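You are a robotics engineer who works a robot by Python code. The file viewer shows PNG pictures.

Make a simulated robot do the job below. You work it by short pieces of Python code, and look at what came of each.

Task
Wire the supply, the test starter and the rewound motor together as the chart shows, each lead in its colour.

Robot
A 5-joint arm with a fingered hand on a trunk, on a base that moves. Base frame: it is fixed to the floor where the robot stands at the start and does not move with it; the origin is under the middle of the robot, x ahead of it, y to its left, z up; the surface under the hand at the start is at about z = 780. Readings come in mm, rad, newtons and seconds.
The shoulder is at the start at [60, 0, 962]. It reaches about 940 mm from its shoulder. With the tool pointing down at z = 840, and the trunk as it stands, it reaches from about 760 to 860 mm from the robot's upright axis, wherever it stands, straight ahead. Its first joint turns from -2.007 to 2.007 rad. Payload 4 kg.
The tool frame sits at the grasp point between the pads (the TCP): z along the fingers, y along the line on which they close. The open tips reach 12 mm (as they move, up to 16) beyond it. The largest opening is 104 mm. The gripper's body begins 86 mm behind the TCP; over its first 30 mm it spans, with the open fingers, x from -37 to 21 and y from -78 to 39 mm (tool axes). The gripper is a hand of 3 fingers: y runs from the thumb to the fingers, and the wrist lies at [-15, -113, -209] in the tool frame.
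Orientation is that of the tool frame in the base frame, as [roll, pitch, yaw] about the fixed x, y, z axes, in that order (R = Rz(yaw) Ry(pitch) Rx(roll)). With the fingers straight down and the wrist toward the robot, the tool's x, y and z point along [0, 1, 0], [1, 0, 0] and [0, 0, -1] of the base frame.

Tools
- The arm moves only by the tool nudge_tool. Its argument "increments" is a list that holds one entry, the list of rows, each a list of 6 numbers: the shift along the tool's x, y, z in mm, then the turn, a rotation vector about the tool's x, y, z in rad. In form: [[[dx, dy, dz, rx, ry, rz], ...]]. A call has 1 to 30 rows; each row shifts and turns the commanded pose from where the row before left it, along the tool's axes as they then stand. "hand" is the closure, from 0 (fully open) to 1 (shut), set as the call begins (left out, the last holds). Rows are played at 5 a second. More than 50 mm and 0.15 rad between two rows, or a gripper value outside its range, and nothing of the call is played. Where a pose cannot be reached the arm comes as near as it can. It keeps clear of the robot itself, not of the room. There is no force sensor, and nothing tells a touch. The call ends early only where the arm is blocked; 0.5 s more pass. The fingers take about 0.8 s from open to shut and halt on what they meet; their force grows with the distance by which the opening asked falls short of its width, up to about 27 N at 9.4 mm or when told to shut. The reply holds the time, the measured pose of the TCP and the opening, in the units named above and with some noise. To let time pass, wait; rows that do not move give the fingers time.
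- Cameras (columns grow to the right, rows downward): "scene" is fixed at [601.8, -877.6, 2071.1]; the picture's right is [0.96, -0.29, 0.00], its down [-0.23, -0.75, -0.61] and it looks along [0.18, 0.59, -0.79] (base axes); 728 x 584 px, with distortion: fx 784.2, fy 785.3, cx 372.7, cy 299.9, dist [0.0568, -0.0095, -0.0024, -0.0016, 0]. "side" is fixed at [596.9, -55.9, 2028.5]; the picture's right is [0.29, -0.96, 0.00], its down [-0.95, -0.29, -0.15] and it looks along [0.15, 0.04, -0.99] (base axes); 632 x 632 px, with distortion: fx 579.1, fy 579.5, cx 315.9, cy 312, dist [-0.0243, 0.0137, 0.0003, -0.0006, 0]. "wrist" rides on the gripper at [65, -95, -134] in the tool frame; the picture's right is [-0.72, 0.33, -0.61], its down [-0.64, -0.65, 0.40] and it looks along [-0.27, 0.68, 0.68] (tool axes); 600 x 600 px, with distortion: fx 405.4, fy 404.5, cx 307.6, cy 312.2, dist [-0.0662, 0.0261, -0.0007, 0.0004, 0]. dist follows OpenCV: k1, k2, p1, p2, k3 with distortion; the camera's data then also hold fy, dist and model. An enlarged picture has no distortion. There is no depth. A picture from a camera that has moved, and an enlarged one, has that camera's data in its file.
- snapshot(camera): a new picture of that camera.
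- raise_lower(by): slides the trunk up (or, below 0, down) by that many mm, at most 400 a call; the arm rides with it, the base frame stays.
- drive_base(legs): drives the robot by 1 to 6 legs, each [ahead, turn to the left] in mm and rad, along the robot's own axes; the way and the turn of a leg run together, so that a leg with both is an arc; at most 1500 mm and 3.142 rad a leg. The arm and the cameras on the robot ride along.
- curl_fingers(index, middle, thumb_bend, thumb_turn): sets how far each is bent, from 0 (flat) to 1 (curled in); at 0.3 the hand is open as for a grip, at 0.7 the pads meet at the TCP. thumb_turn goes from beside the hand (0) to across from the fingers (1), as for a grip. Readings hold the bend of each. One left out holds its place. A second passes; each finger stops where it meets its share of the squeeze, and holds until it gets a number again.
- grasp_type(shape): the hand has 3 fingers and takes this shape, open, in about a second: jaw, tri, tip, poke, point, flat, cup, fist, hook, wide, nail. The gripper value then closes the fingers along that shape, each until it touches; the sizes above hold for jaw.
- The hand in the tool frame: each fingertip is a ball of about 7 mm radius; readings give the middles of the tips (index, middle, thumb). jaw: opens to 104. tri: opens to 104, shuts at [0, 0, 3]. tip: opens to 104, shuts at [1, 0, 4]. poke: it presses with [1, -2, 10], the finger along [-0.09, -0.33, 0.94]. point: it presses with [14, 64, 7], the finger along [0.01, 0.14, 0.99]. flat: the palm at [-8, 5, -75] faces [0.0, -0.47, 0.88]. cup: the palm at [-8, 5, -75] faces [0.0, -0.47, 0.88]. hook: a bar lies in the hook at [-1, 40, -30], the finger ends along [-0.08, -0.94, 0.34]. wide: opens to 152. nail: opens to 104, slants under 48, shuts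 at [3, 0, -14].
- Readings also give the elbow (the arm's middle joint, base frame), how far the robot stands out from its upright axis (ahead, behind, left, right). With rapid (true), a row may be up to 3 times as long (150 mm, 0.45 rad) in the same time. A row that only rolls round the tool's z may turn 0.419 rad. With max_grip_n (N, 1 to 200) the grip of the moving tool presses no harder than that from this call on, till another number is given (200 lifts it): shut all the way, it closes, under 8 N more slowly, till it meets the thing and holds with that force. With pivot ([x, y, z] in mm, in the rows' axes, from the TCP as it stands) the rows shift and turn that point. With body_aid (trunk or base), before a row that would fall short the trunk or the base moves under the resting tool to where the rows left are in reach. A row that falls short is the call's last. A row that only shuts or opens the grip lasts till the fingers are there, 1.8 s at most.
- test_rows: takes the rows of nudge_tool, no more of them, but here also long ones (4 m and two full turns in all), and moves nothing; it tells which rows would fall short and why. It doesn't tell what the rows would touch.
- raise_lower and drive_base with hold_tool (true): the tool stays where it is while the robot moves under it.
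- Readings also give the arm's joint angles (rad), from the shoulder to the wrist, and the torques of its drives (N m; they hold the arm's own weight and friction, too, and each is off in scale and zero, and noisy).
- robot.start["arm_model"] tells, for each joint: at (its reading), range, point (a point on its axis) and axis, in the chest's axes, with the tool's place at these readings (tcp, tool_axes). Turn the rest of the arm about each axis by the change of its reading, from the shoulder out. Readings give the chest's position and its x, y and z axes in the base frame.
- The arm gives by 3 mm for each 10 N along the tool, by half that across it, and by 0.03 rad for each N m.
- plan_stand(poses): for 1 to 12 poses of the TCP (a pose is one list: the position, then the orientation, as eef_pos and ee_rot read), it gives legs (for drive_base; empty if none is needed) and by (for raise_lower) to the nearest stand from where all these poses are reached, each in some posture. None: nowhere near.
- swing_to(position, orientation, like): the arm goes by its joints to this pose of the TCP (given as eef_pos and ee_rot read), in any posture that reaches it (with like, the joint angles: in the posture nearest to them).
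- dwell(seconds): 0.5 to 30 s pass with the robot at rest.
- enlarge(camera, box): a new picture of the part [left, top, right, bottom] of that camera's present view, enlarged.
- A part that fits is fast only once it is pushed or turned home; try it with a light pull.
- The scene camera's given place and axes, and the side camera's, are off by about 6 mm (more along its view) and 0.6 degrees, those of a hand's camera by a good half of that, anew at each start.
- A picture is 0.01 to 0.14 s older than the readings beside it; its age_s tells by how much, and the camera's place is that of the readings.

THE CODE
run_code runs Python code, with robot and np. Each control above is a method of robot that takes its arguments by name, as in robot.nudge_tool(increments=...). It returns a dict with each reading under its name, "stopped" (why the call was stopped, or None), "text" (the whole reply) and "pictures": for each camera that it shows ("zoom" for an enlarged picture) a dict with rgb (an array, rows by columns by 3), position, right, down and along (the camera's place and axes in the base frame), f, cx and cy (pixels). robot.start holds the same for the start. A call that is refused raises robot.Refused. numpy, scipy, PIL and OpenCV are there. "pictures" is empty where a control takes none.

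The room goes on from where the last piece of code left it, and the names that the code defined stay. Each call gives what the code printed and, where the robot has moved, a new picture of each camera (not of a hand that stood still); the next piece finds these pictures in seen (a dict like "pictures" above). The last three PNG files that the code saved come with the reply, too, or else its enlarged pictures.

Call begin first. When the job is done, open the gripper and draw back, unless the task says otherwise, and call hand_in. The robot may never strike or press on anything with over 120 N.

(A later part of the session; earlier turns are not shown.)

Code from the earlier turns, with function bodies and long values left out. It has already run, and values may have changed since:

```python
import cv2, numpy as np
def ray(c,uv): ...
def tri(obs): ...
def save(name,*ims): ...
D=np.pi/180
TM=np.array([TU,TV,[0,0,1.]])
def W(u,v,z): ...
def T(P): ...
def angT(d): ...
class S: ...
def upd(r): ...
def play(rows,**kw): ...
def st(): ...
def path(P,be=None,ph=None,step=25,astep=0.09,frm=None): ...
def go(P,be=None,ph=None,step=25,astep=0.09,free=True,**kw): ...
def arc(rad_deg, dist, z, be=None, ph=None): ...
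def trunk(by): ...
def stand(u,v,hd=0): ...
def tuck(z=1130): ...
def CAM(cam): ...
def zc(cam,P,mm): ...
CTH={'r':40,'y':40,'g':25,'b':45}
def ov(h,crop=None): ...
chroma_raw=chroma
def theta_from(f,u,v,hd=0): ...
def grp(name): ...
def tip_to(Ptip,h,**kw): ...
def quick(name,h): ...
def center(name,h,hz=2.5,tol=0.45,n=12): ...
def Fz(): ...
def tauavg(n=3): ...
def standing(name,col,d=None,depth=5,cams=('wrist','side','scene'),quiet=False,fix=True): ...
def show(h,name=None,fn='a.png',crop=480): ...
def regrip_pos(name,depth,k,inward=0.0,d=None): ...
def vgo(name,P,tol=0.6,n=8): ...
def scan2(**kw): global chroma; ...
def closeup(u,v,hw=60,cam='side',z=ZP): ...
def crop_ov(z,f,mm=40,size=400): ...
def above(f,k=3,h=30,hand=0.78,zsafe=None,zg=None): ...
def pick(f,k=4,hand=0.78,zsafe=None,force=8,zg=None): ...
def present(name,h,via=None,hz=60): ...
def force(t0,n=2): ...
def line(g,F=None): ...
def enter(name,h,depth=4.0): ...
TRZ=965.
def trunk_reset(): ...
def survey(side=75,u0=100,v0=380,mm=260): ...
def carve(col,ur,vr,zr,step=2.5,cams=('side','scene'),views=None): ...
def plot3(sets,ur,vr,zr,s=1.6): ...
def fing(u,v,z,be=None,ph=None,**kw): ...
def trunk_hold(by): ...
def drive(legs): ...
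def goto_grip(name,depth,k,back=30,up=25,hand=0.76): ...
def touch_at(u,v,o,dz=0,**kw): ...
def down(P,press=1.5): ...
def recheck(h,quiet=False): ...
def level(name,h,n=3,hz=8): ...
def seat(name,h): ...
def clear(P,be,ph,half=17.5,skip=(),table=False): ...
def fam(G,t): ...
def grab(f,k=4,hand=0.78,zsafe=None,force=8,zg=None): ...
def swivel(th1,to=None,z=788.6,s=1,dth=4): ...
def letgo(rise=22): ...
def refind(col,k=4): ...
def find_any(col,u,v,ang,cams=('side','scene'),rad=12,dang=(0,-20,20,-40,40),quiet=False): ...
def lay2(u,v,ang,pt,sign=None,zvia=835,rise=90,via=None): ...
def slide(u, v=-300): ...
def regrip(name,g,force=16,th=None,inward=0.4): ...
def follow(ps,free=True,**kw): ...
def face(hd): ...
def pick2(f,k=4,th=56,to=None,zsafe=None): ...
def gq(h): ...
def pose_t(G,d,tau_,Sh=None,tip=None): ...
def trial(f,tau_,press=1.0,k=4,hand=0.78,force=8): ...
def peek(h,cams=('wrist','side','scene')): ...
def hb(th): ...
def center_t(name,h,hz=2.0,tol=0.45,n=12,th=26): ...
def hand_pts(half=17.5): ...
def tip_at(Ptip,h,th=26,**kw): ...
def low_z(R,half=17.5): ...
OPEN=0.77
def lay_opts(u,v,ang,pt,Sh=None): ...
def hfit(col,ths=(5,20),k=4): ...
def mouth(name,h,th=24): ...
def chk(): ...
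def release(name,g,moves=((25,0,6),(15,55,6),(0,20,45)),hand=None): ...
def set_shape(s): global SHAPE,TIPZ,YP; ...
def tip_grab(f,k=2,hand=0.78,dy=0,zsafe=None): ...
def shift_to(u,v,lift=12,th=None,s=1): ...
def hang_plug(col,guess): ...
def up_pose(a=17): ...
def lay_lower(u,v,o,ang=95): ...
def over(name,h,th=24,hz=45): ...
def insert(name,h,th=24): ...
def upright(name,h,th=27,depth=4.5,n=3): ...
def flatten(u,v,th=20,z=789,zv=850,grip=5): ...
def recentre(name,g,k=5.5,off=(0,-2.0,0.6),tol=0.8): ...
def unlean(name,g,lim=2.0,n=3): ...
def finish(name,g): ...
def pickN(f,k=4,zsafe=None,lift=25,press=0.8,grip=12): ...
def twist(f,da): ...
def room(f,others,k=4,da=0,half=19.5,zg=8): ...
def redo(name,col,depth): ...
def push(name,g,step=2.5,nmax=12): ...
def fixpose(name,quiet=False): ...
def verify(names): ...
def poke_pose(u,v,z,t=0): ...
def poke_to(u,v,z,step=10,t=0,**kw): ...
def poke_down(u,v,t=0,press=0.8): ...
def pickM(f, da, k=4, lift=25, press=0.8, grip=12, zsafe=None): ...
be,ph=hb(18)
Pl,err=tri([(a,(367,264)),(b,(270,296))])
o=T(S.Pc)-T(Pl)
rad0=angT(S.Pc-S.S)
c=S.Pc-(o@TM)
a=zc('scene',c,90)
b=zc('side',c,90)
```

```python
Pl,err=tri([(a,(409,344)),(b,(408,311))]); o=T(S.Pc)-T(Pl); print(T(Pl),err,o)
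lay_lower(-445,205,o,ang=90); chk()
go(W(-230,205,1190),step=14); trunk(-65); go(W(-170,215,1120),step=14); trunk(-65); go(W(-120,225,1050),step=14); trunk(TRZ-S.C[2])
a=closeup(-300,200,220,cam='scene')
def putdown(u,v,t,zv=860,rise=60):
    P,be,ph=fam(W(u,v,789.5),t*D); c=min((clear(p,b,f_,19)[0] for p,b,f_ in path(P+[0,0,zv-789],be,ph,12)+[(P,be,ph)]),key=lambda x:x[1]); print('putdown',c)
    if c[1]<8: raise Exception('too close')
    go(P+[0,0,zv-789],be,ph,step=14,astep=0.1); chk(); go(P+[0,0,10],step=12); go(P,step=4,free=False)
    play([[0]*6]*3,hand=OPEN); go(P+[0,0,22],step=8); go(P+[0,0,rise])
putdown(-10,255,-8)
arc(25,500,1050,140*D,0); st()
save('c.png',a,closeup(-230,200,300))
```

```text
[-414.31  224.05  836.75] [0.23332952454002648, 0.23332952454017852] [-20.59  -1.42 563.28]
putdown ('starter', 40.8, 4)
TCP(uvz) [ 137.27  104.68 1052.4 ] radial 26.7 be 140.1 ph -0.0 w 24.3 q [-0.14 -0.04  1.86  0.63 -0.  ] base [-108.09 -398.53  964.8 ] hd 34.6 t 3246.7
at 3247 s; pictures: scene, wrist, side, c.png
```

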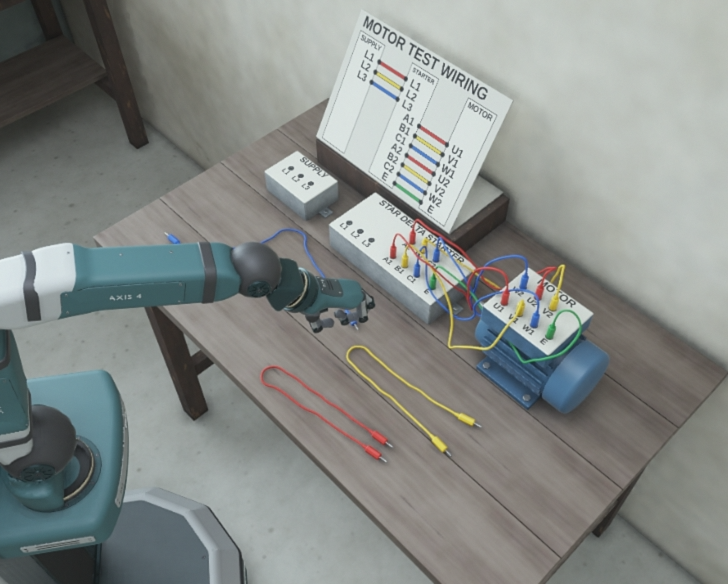

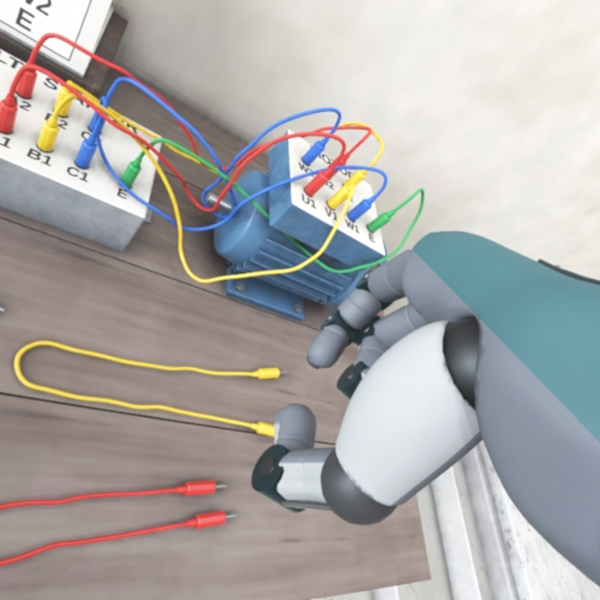

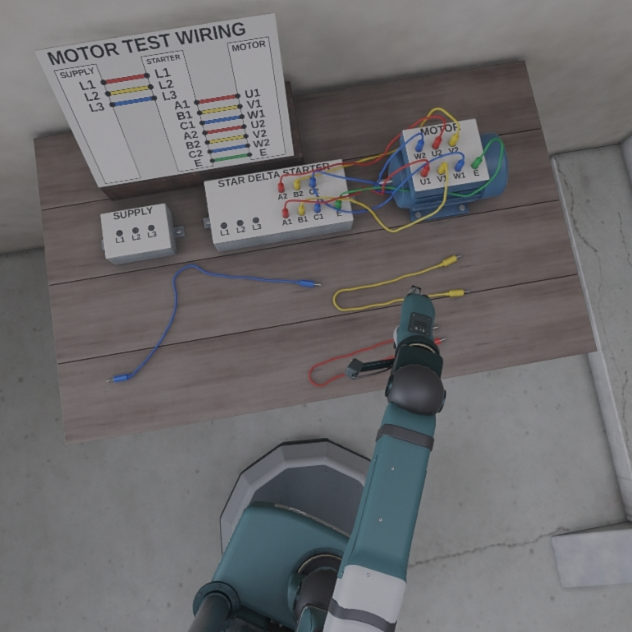

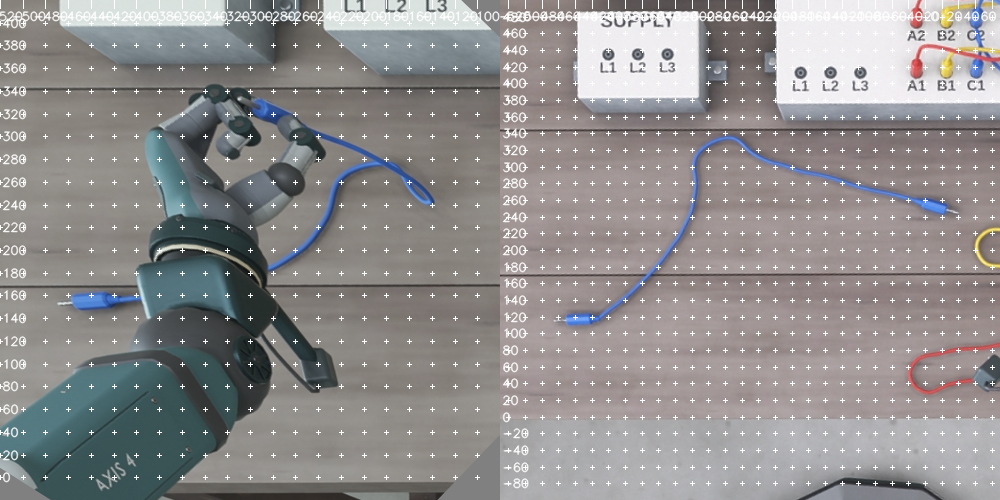

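```python
c=CAM('scene')
for uv in ((138,146),(3,345)):
    v=ray(c,uv)[0]; print(T(c['position']-v*c['position'][2]/v[2]))
tuck(); stand(-478,-450,0); arc(35,480,1130,135*D,0)
f=find_any('b',-435,117,-92,cams=('side','scene'),rad=20)
print(theta_from(f,-478,-450,0))
save('b.png',closeup(-230,200,300),*ov(f,480))
```

```text
[-1619.91   597.47     0.  ]
[-1123.62  -231.59     0.  ]
TCP(uvz) [-472.9  107.1 1134.7] radial 2.6 be 135.1 ph -0.2 w 24.3 q [ 0.03 -0.1   1.72  0.74  0.  ] base [-480.39 -452.39  963.4 ] hd 0.6 t 3258.2
b C [-434.71  117.2   786.5 ] ang -92.9 [83, 72] 149 med 0.14
(np.float64(-6.601279089923419), np.float64(1.0), array([ 0.11,  0.41,  0.  ,  2.15,  0.  , -0.07, -0.19]))
at 3261 s; pictures: scene, wrist, side, b.png
```

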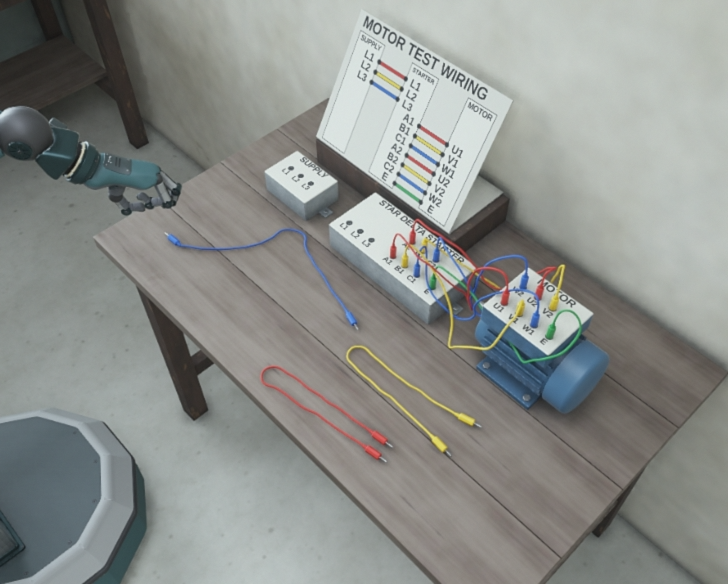

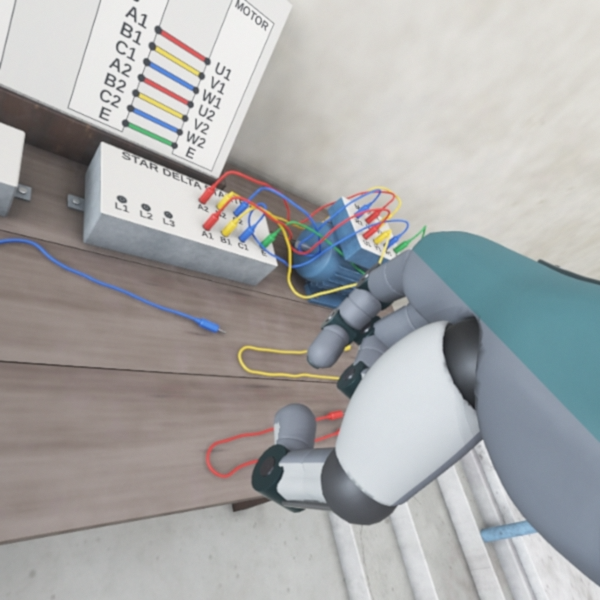

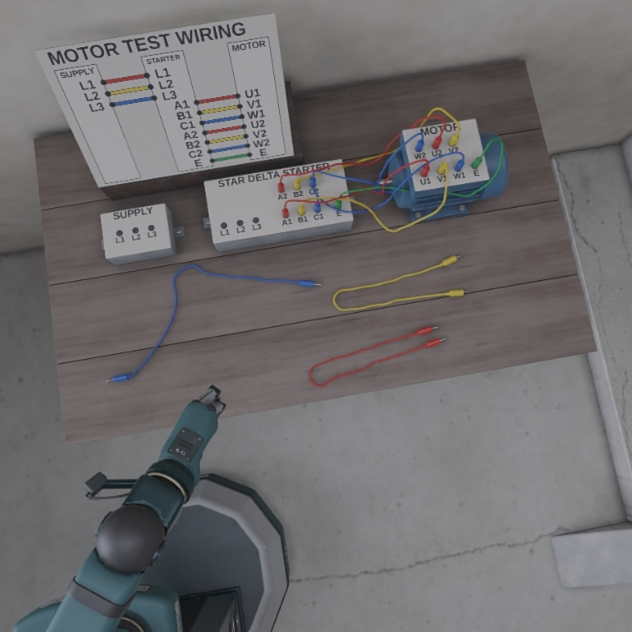

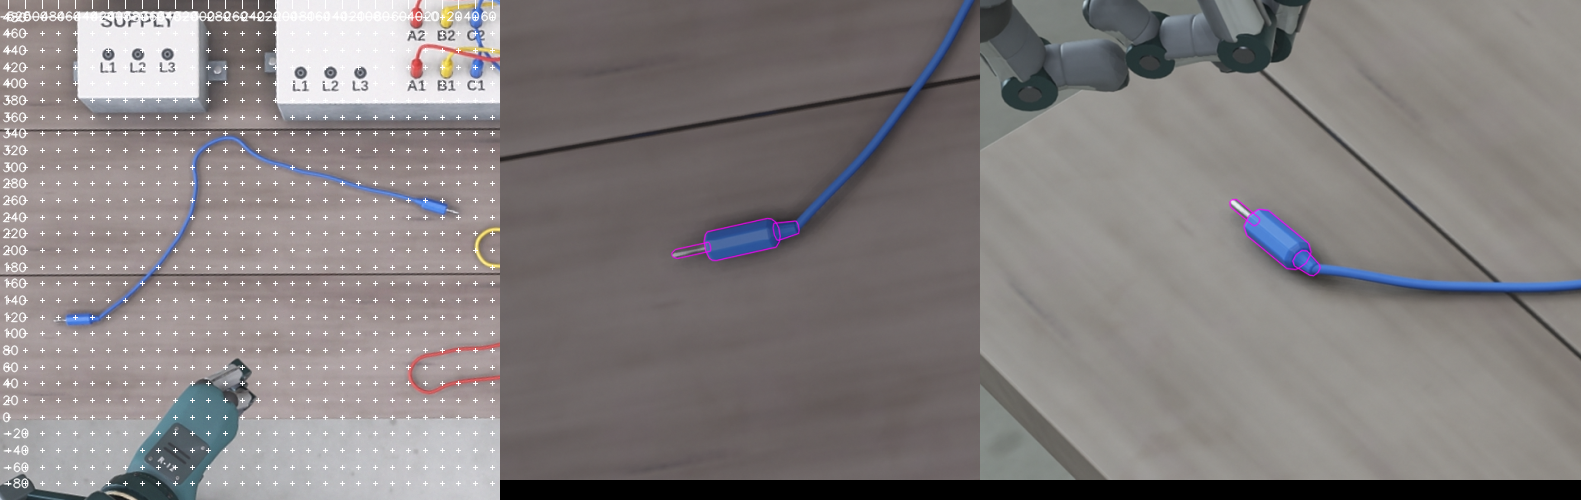

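```python
arc(6,500,950,145*D,0)
h=pickN(f,4,lift=25); a=ov(h)[0]
bu,pu=up_pose(0)
go(W(-400,130,890),(S.be+bu)/2,(S.ph+pu)/2,step=14); chk()
go(W(-320,170,1020),bu,pu,step=16); chk()
go(W(-130,220,1210),step=16); chk()
for i in range(4): trunk(50)
upd(robot.dwell(seconds=1.5)); b=robot.snapshot(camera='scene')['pictures']['scene']
go(W(-300,190,1410),step=12); go(W(-440,172,1410),step=12); chk(); upd(robot.dwell(seconds=2.5)); st()
c=S.Pc-[0,0,555]; za=zc('scene',c,90); zb=zc('side',c,90); save('c.png',a,b); save('d.png',za,zb)
```

```text
pick theta -7.0 s 1.0 be 142.4 ph -11.6 q [ 0.11  0.41  0.    2.14  0.   -0.06 -0.2 ]
wrist check [0.82 0.99 0.  ] [54] dy 0.6
down err [-0.11  0.84  0.61] Fz 0.5
w 6.9 [2.4, 8.7, -14.3] [2.3, -12.9, -14.4]
held: theta -2.6 pt [ 1.    0.01 -0.05] k 3.9 off [ 0.07 -2.13  1.1 ] tt [ 37.23  -1.76 -15.07] [56] 56 dil [-0.08]
TCP(uvz) [-440.46  170.71 1412.  ] radial 7.6 be 90.1 ph 89.7 w 6.9 q [ 0.12 -0.15  2.12 -0.4   1.57] base [-480.48 -451.67 1161.6 ] hd 0.6 t 3301.5
at 3302 s; pictures: scene, wrist, side, c.png, d.png
```

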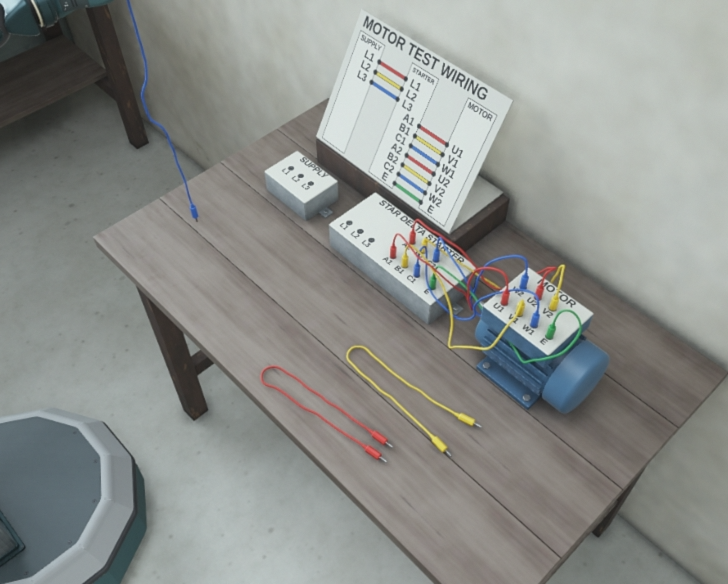

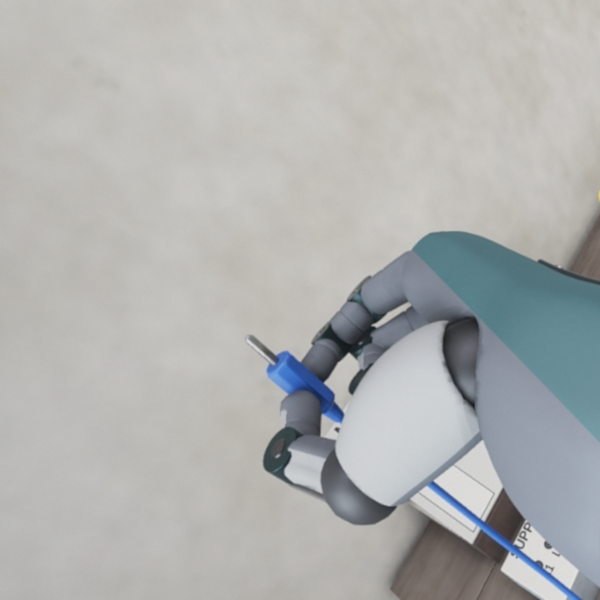

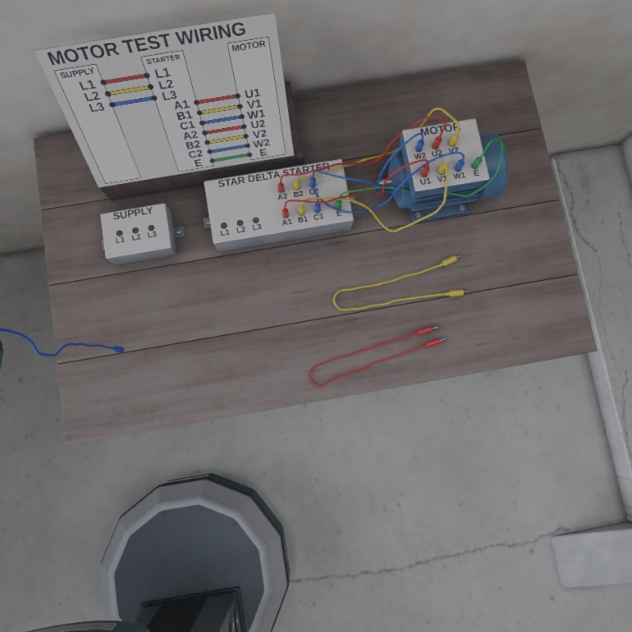

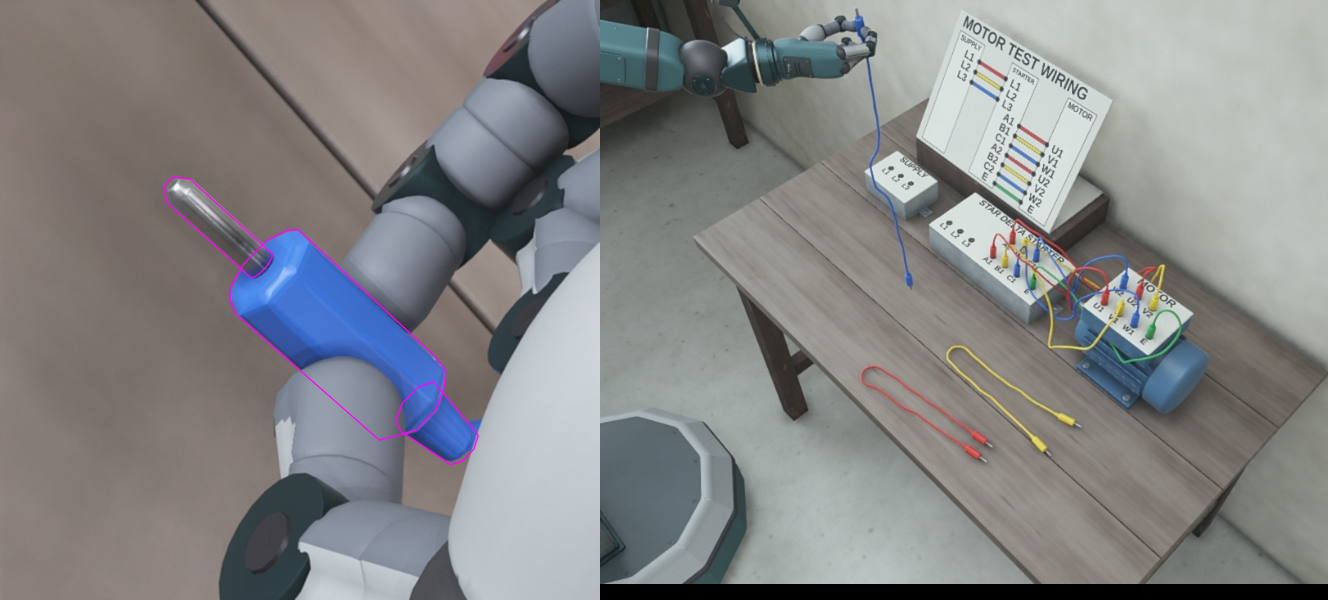

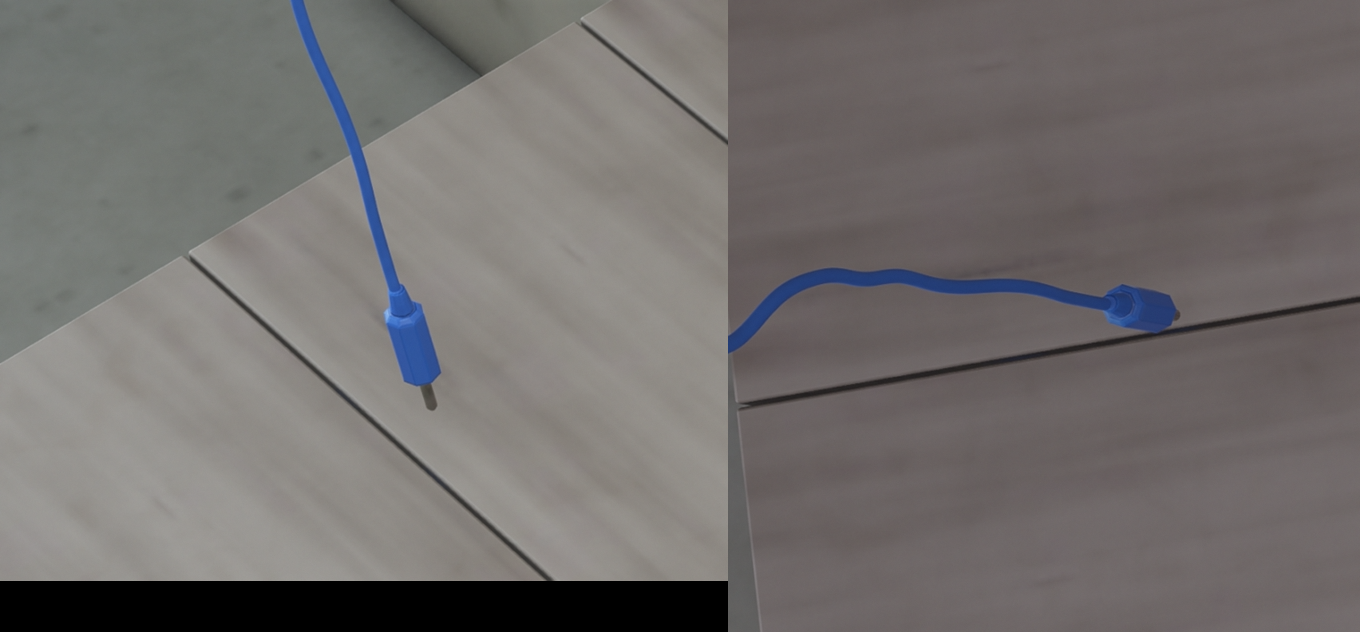

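```python
def lower_plug(col,za,zb):
    obs=[]
    for z in (za,zb):
        m=(cv2.GaussianBlur(chroma_raw(z['rgb'],col),(0,0),1)>CTH[col]).astype(np.uint8); dt=cv2.distanceTransform(m,cv2.DIST_L2,5)
        ys,xs=np.nonzero(dt>0.8*dt.max()); obs.append((z,(xs.mean(),ys.mean())))
    Pl,err=tri(obs); print('lower plug',T(Pl),err,[np.round(o_[1]) for o_ in obs]); return T(S.Pc)-T(Pl)
o=lower_plug('b',za,zb)
assert 530<o[2]<580
lay_lower(-450,165,o,ang=88); chk()
go(W(-280,185,1180),step=14); trunk(-65); go(W(-235,200,1115),step=14); trunk(-65)
go(W(-215,200,1040),135*D,10*D,step=14,astep=0.1); chk(); trunk(TRZ-S.C[2])
drive([[70,0]]); be,ph=hb(24); go(W(-245,270,965),be,ph,step=14,astep=0.1); chk()
drive([[72,0]]); go(W(-275,320,945),step=12); chk()
h=hfit('b',(0,-10)); st(); save('b.png',*ov(h))
```

```text
lower plug [-410.24  169.86  855.05] [0.4323381827603967, 0.4323381827603895] [array([411., 341.]), array([409., 309.])]
  held theta -6.0 y -0.01 k 4.0 out 2.3 w 6.4 48
TCP(uvz) [-274.15  319.78  947.4 ] radial 16.9 be 108.8 ph -74.8 w 6.4 q [ 0.28  0.26  2.15 -0.5  -1.31] base [-478.44 -309.87  964.3 ] hd 0.7 t 3332.4
at 3332 s; pictures: scene, wrist, side, b.png
```

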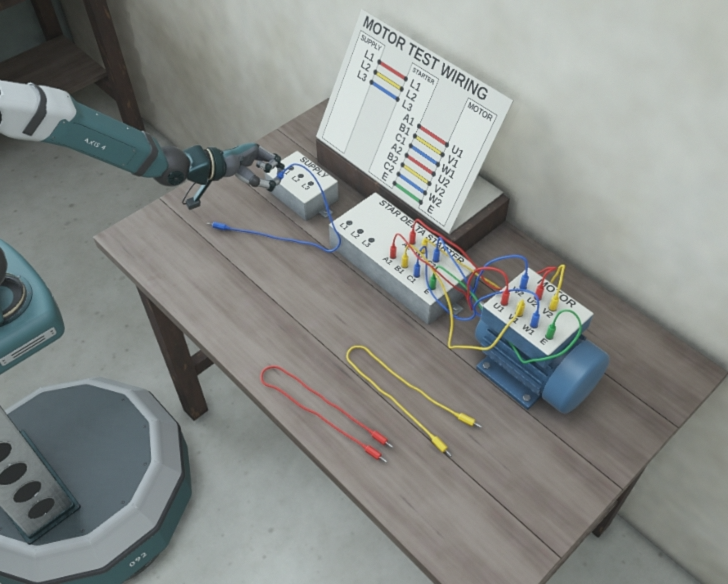

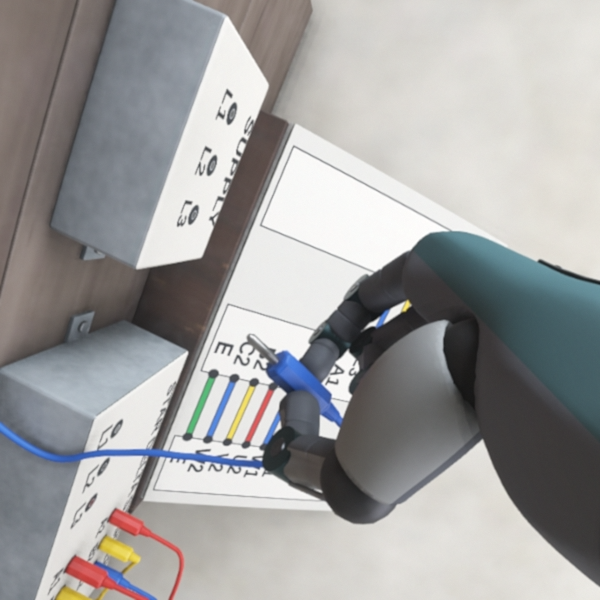

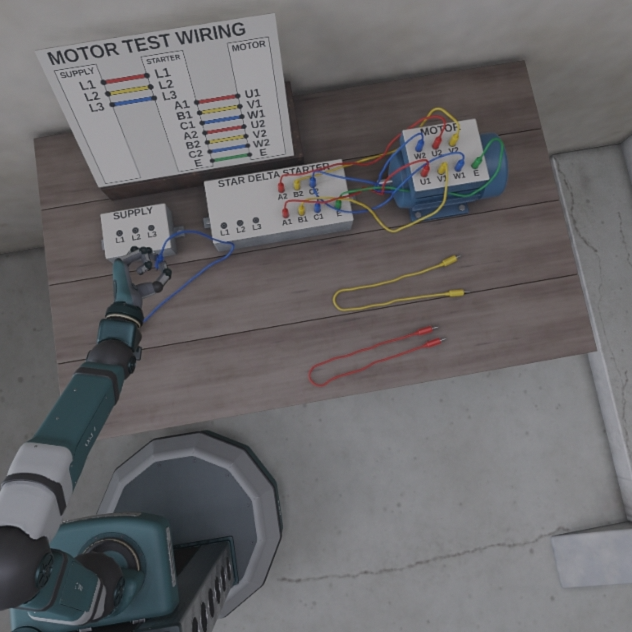

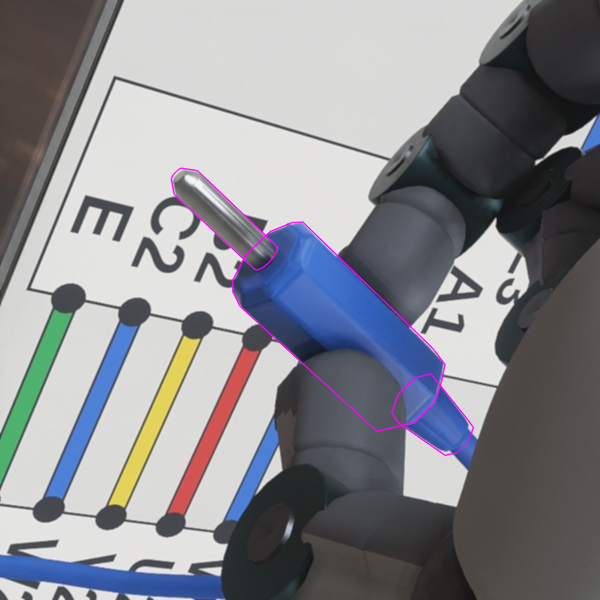

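```python
go(W(-305,370,935),step=12)
h=over('sL3',h,th=22,hz=35)
```

```text
held theta -6.8 y 0.07 k 4.2 out 2.2 w 6.3 54
fixpose ['sL1', 'sL2', 'sL3'] d [0.43 0.99 0.53] [-0.05 -0.03  0.  ] rms 0.04
held: theta -8.3 pt [ 0.99  0.04 -0.14] k 4.4 off [ 0.37 -2.39  1.84] tt [ 37.7   -0.82 -17.86] [63, 46, 31] 139 dil [-0.07 -0.21 -0.01]
sL3 tip-socket [-0.3  -1.46 14.34] tilt [-24.3  -15.96] w 6.4 P-Pc [-0.06  0.57  1.45]
heading 52 [('supply', 22.2, 2), ('chartbase', 47.4, 4), ('chart', 61.2, 4)]
at 3338 s; pictures: scene, wrist, side, a.png
```

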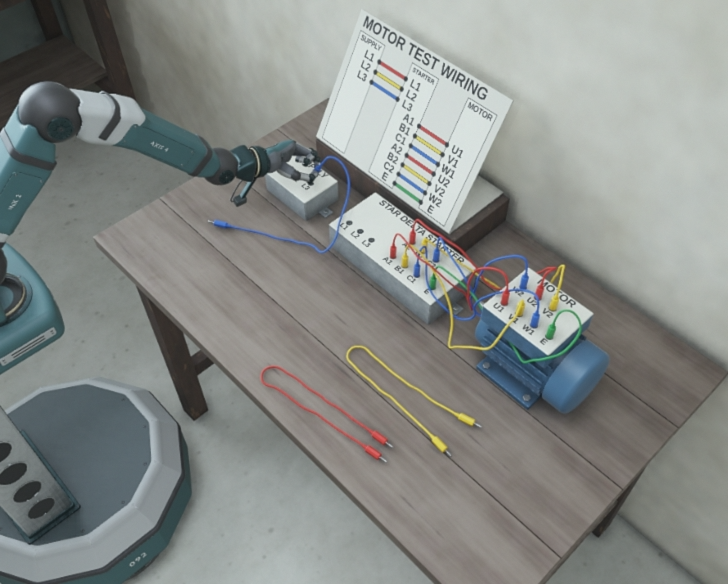

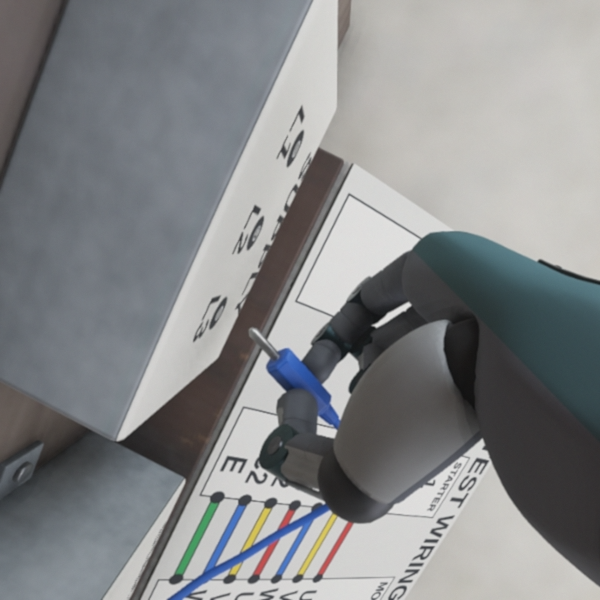

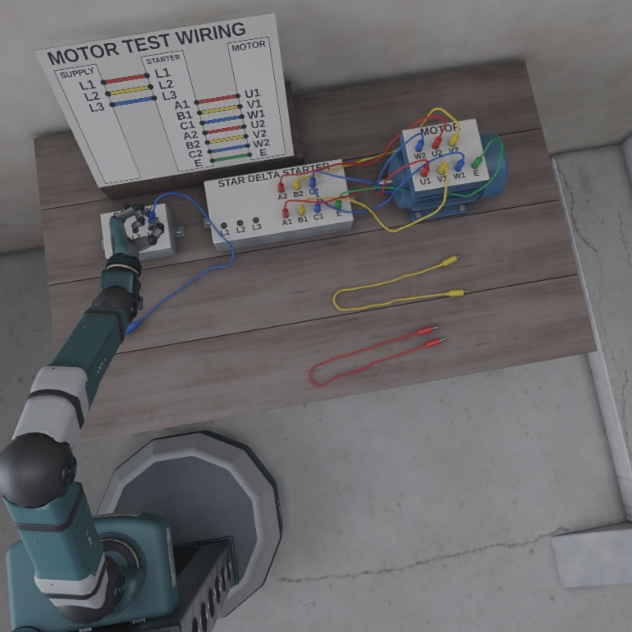

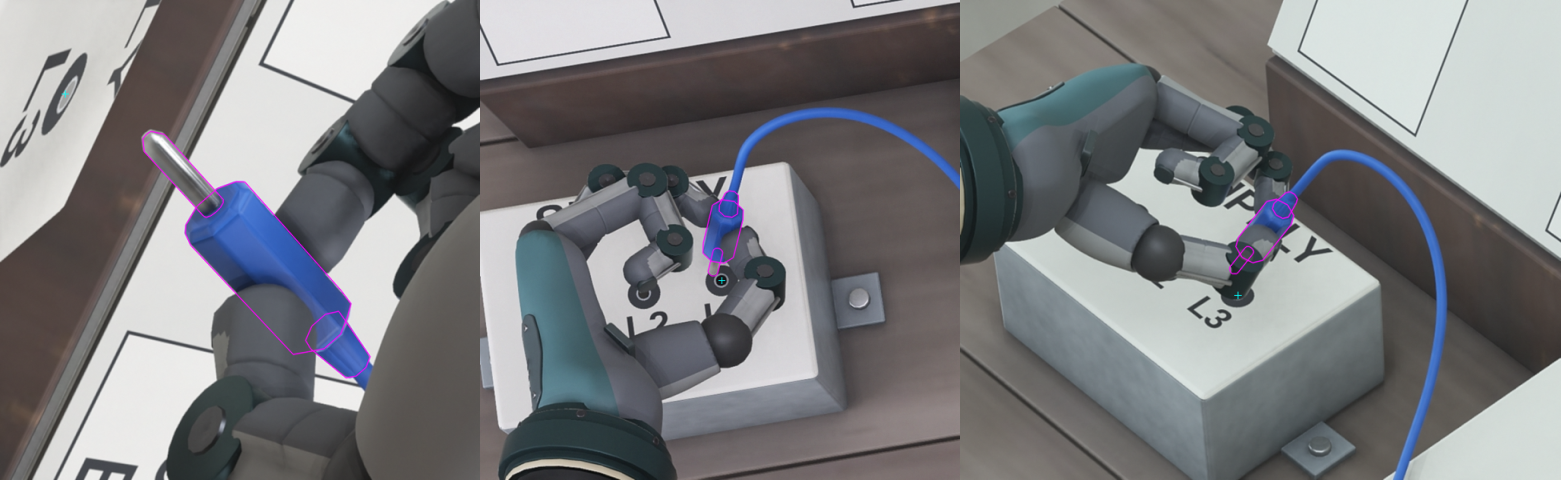

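```python
h=mouth('sL3',h,th=21); g=upright('sL3',h,n=4); g,ok=finish('sL3',g); print(ok); show(g,'sL3',fn='c.png')
```

```text
sL3 tip-socket [ 2.36 -1.47  6.21] tilt [-19.98 -18.97] w 6.4 P-Pc [0.16 0.48 0.59]
  e [ 0.05 -0.37  4.25]
sL3 tip-socket [-1.03 -0.78 -1.98] tilt [-21.26 -19.21] w 6.6 P-Pc [-0.1  -0.32  1.33]
F [ 0.12 -0.3   0.06]
  depth 2.7 tilt [-17.3 -15.3] k 3.8 off [-0.  -2.4  1.2] [51, 43, 25] 115 w 6.7 F [-0.1 -0.6  2.4] give 1.0
  depth 2.7 tilt [-11.2 -10.9] k 3.5 off [-0.3 -2.3  1.3] [53, 35, 34] 112 w 6.7 F [0.8 0.5 3.3] give 1.6
  depth 3.0 tilt [-6.2 -5.9] k 3.0 off [-0.4 -2.3  1.3] [64, 23, 43] 119 w 6.7 F [0.7 1.3 3.5] give 1.5
  depth 4.6 tilt [-0.3 -0.5] k 3.8 off [-0.7 -2.1  1.4] [65, 29, 48] 139 w 6.3 F [-0.7  0.5  3.2] give 1.2
  depth 4.5 tilt [-1.1 -0.3] k 3.0 off [-0.9 -2.1  2. ] [66, 28, 47] 130 w 6.3 F None give 0.6
  depth 5.4 tilt [-0.4 -1. ] k 2.6 off [-0.9 -1.9  1.8] [65, 30, 47] 134 w 6.4 F [-0.1  0.9  2.7] give 1.8
  depth 8.6 tilt [-0.1 -1.3] k 2.7 off [-0.9 -1.9  1.8] [65, 29, 48] 131 w 6.4 F [-0.4 -0.2  1.7] give 1.1
  depth 9.8 tilt [ 0.1 -0.9] k 2.6 off [-0.9 -2.   1.7] [61, 29, 48] 129 w 6.5 F [0.1 0.1 4.1] give 2.3
  depth 10.7 tilt [-0.  -0.5] k 2.4 off [-0.8 -2.1  1.6] [59, 30, 48] 126 w 6.5 F [-0.1  0.5  6.3] give 3.7
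  depth 11.4 tilt [ 0.6 -0.8] k 2.0 off [-0.9 -1.9  1.7] [60, 30, 49] 129 w 6.6 F [0.1 0.2 8.5] give 5.1
  depth 14.8 tilt [ 1.1 -0.4] k 1.7 off [-0.8 -2.1  1.5] [57, 30, 48] 126 w 6.6 F [ 0.4 -0.1  7.4] give 3.9
no sockets seen
  depth 16.8 tilt [ 0.3 -0.8] k 1.5 off [-0.4 -2.7  0.7] [54, 20, 32] 94 w 6.7 F [ 1.  -1.2  9.3] give 4.2
True
at 3375 s; pictures: scene, wrist, side, c.png
```

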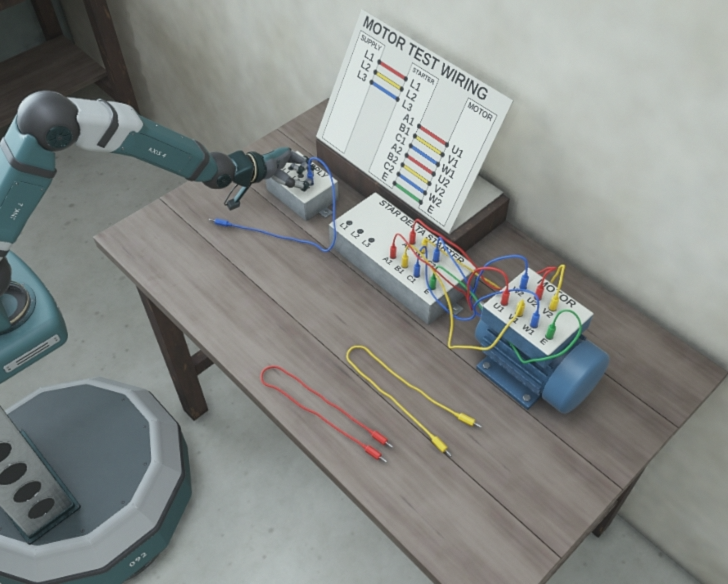

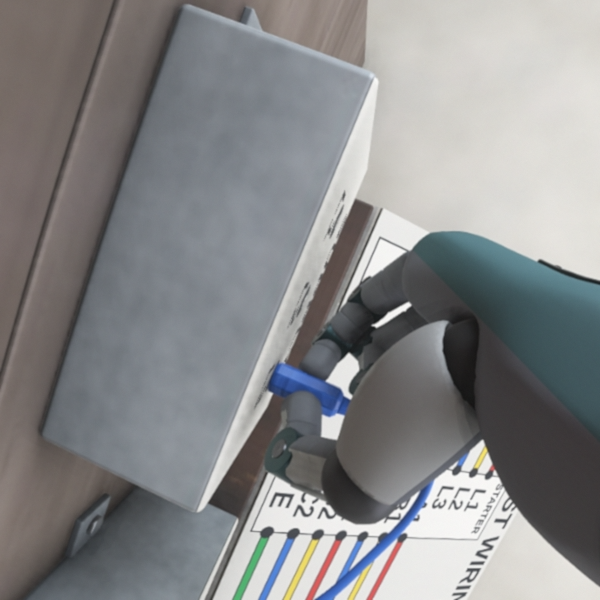

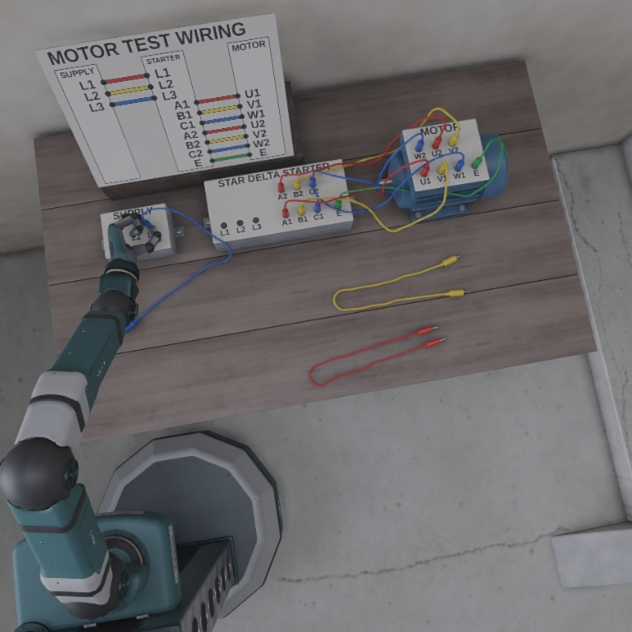

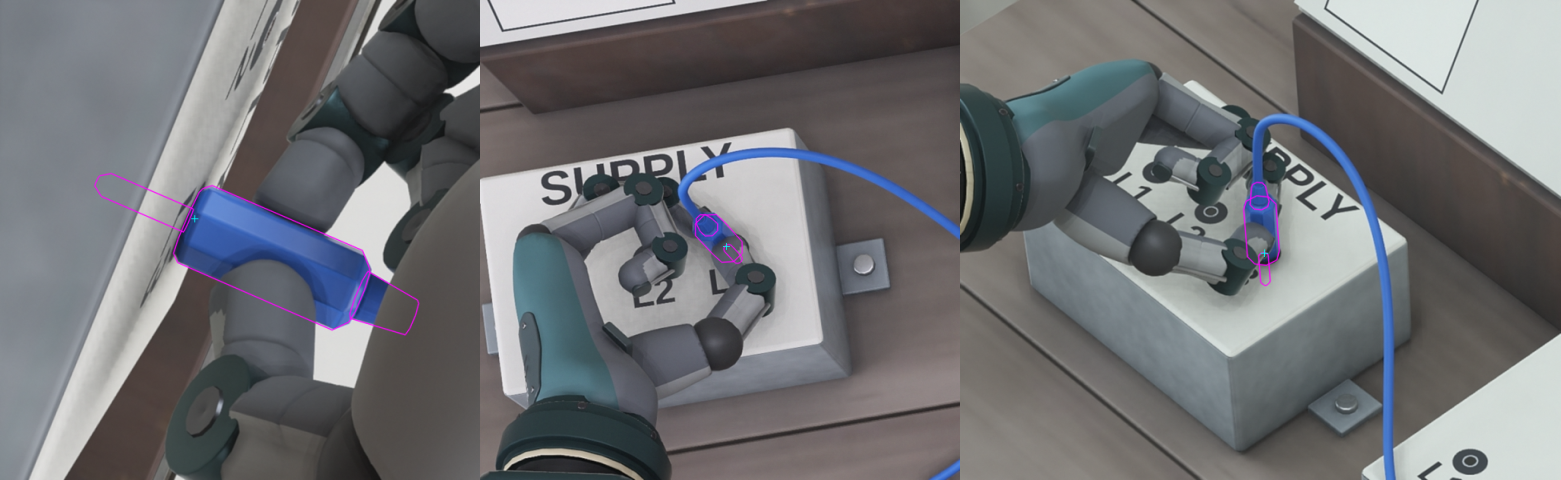

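```python
t=release('sL3',g,moves=((25,0,6),(15,25,25),(0,20,40))); trunk_reset(); show(t,'sL3',fn='c.png')
go(S.Pc+[0,0,80],step=25); tuck(); stand(-256,-330,0); arc(28,480,1130,135*D,0)
f=find_any('b',-400,222,-125,cams=('side','scene'),rad=20)
print(theta_from(f,-256,-330,0))
save('b.png',closeup(-270,270,220),*ov(f,480))
```

```text
pull test: depth 16.0 give 0.5
sL3 final depth 15.9 [-0.14 -0.48] [83, 52, 67]
TCP(uvz) [-260.28  227.62 1131.4 ] radial 2.0 be 134.8 ph -0.2 w 24.6 q [ 0.03 -0.1   1.72  0.73 -0.  ] base [-262.1  -335.29  964.3 ] hd -0.0 t 3399.6
b C [-404.18  224.61  786.5 ] ang -119.9 [86, 82] 138 med 0.13
(np.float64(-10.534758194941155), np.float64(1.0), array([-0.27,  0.42,  0.  ,  2.13,  0.  , -0.08, -0.3 ]))
at 3402 s; pictures: scene, wrist, side, c.png, b.png
```

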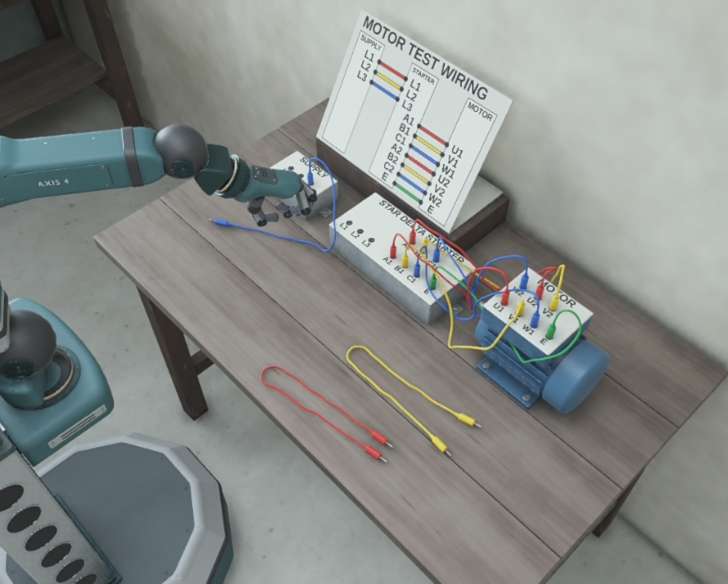

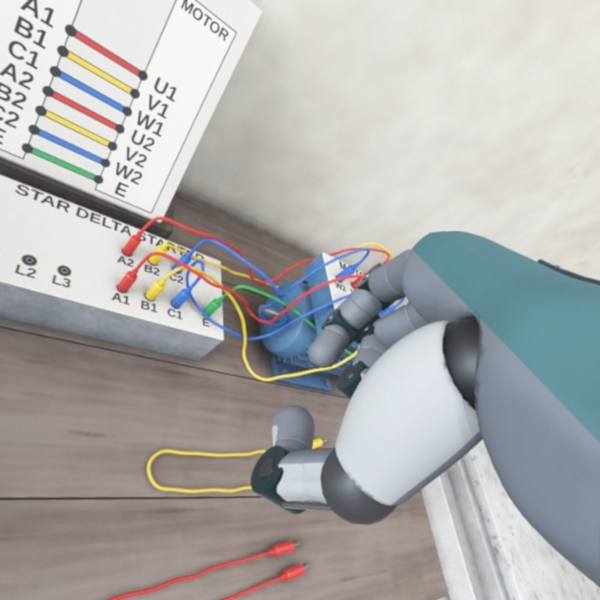

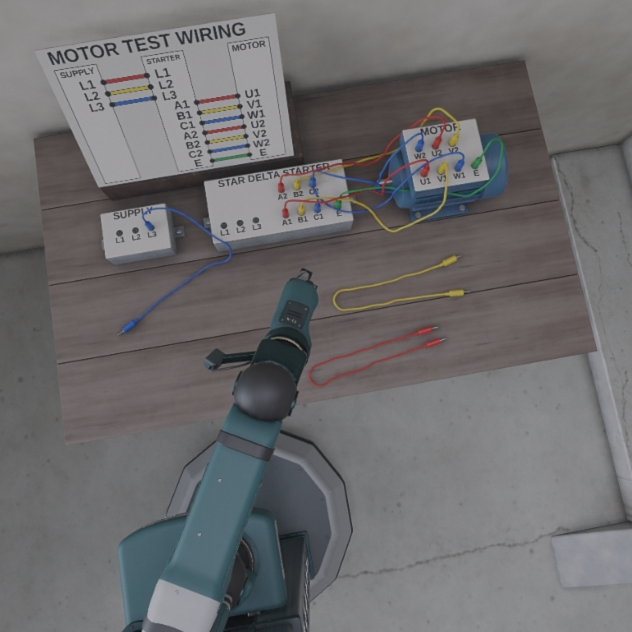

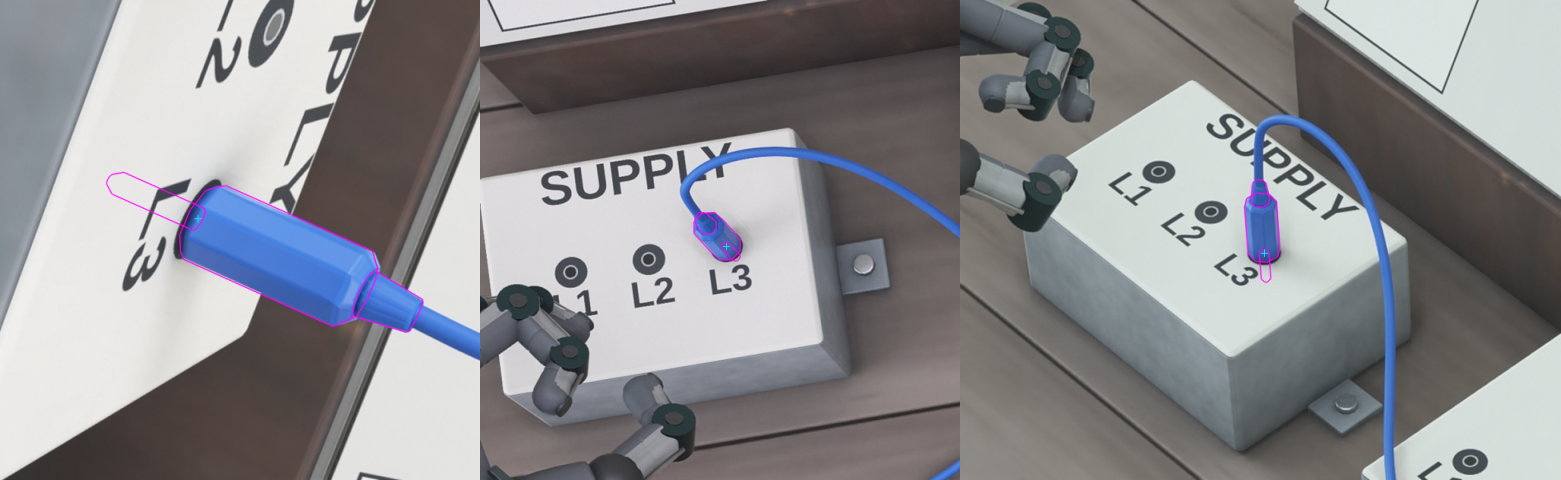

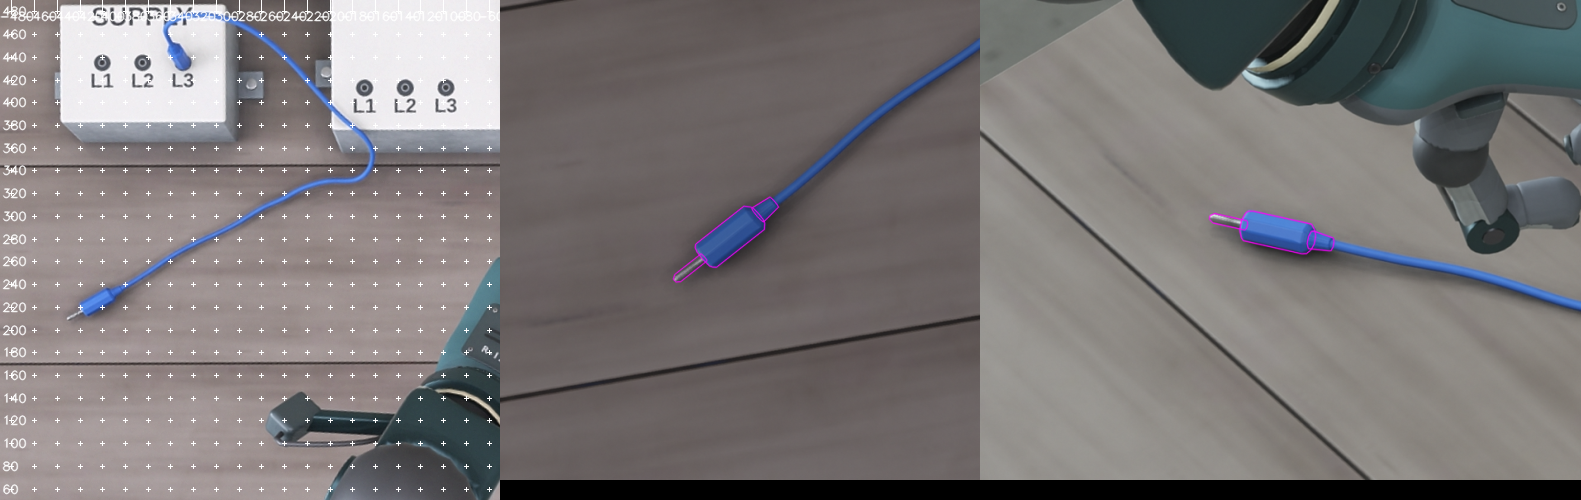

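```python
arc(-16,500,1000,145*D,0)
h=pickN(f,4,lift=20,grip=9); a=ov(h)[0]
flatten(-350,170,th=26,z=788,zv=812)
h=hfit('b',(0,15))
go(W(-300,160,880),step=14); go(W(-130,160,900),140*D,0,step=16,astep=0.1); chk()
b=robot.snapshot(camera='scene')['pictures']['scene']
go(W(-50,200,930),135*D,-20*D,step=16,astep=0.1); be,ph=hb(24)
go(W(-55,265,945),be,ph,step=14,astep=0.1); chk()
h=hfit('b',(0,15)); st()
save('c.png',a,b,*ov(h))
```

```text
pick theta -11.5 s 1.0 be 141.5 ph -18.6 q [-0.25  0.43  0.    2.12  0.   -0.07 -0.33]
wrist check [-0.44 -1.06  0.  ] [55] dy -0.4
down err [-0.23  0.72  1.45] Fz 2.7
w 7.3 [4.0, 6.7, -12.6] [1.2, -15.7, -14.7]
held: theta -8.3 pt [ 0.99  0.   -0.14] k 2.1 off [ 0.77 -2.21  5.21] tt [ 35.78  -2.07 -14.17] [55] 55 dil [0.11]
flatten [('supply', 142.7, 4), ('starter', 180.6, 4), ('sL3', 184.4, 4)] [-0.13  0.32  0.    2.46  0.   -0.4   0.68]
('supply', 92.7, 4)
err [1.73 1.01 0.73]
  held theta 17.9 y -0.12 k 4.3 out 4.8 w 5.6 48
  held theta 22.1 y -0.01 k 4.5 out 4.5 w 4.5 44
TCP(uvz) [-55.14 265.37 945.7 ] radial 17.9 be 108.8 ph -75.1 w 4.5 q [ 0.31  0.2   2.24 -0.54 -1.31] base [-262.14 -335.38  964.3 ] hd -0.0 t 3434.9
at 3435 s; pictures: scene, wrist, side, c.png
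```

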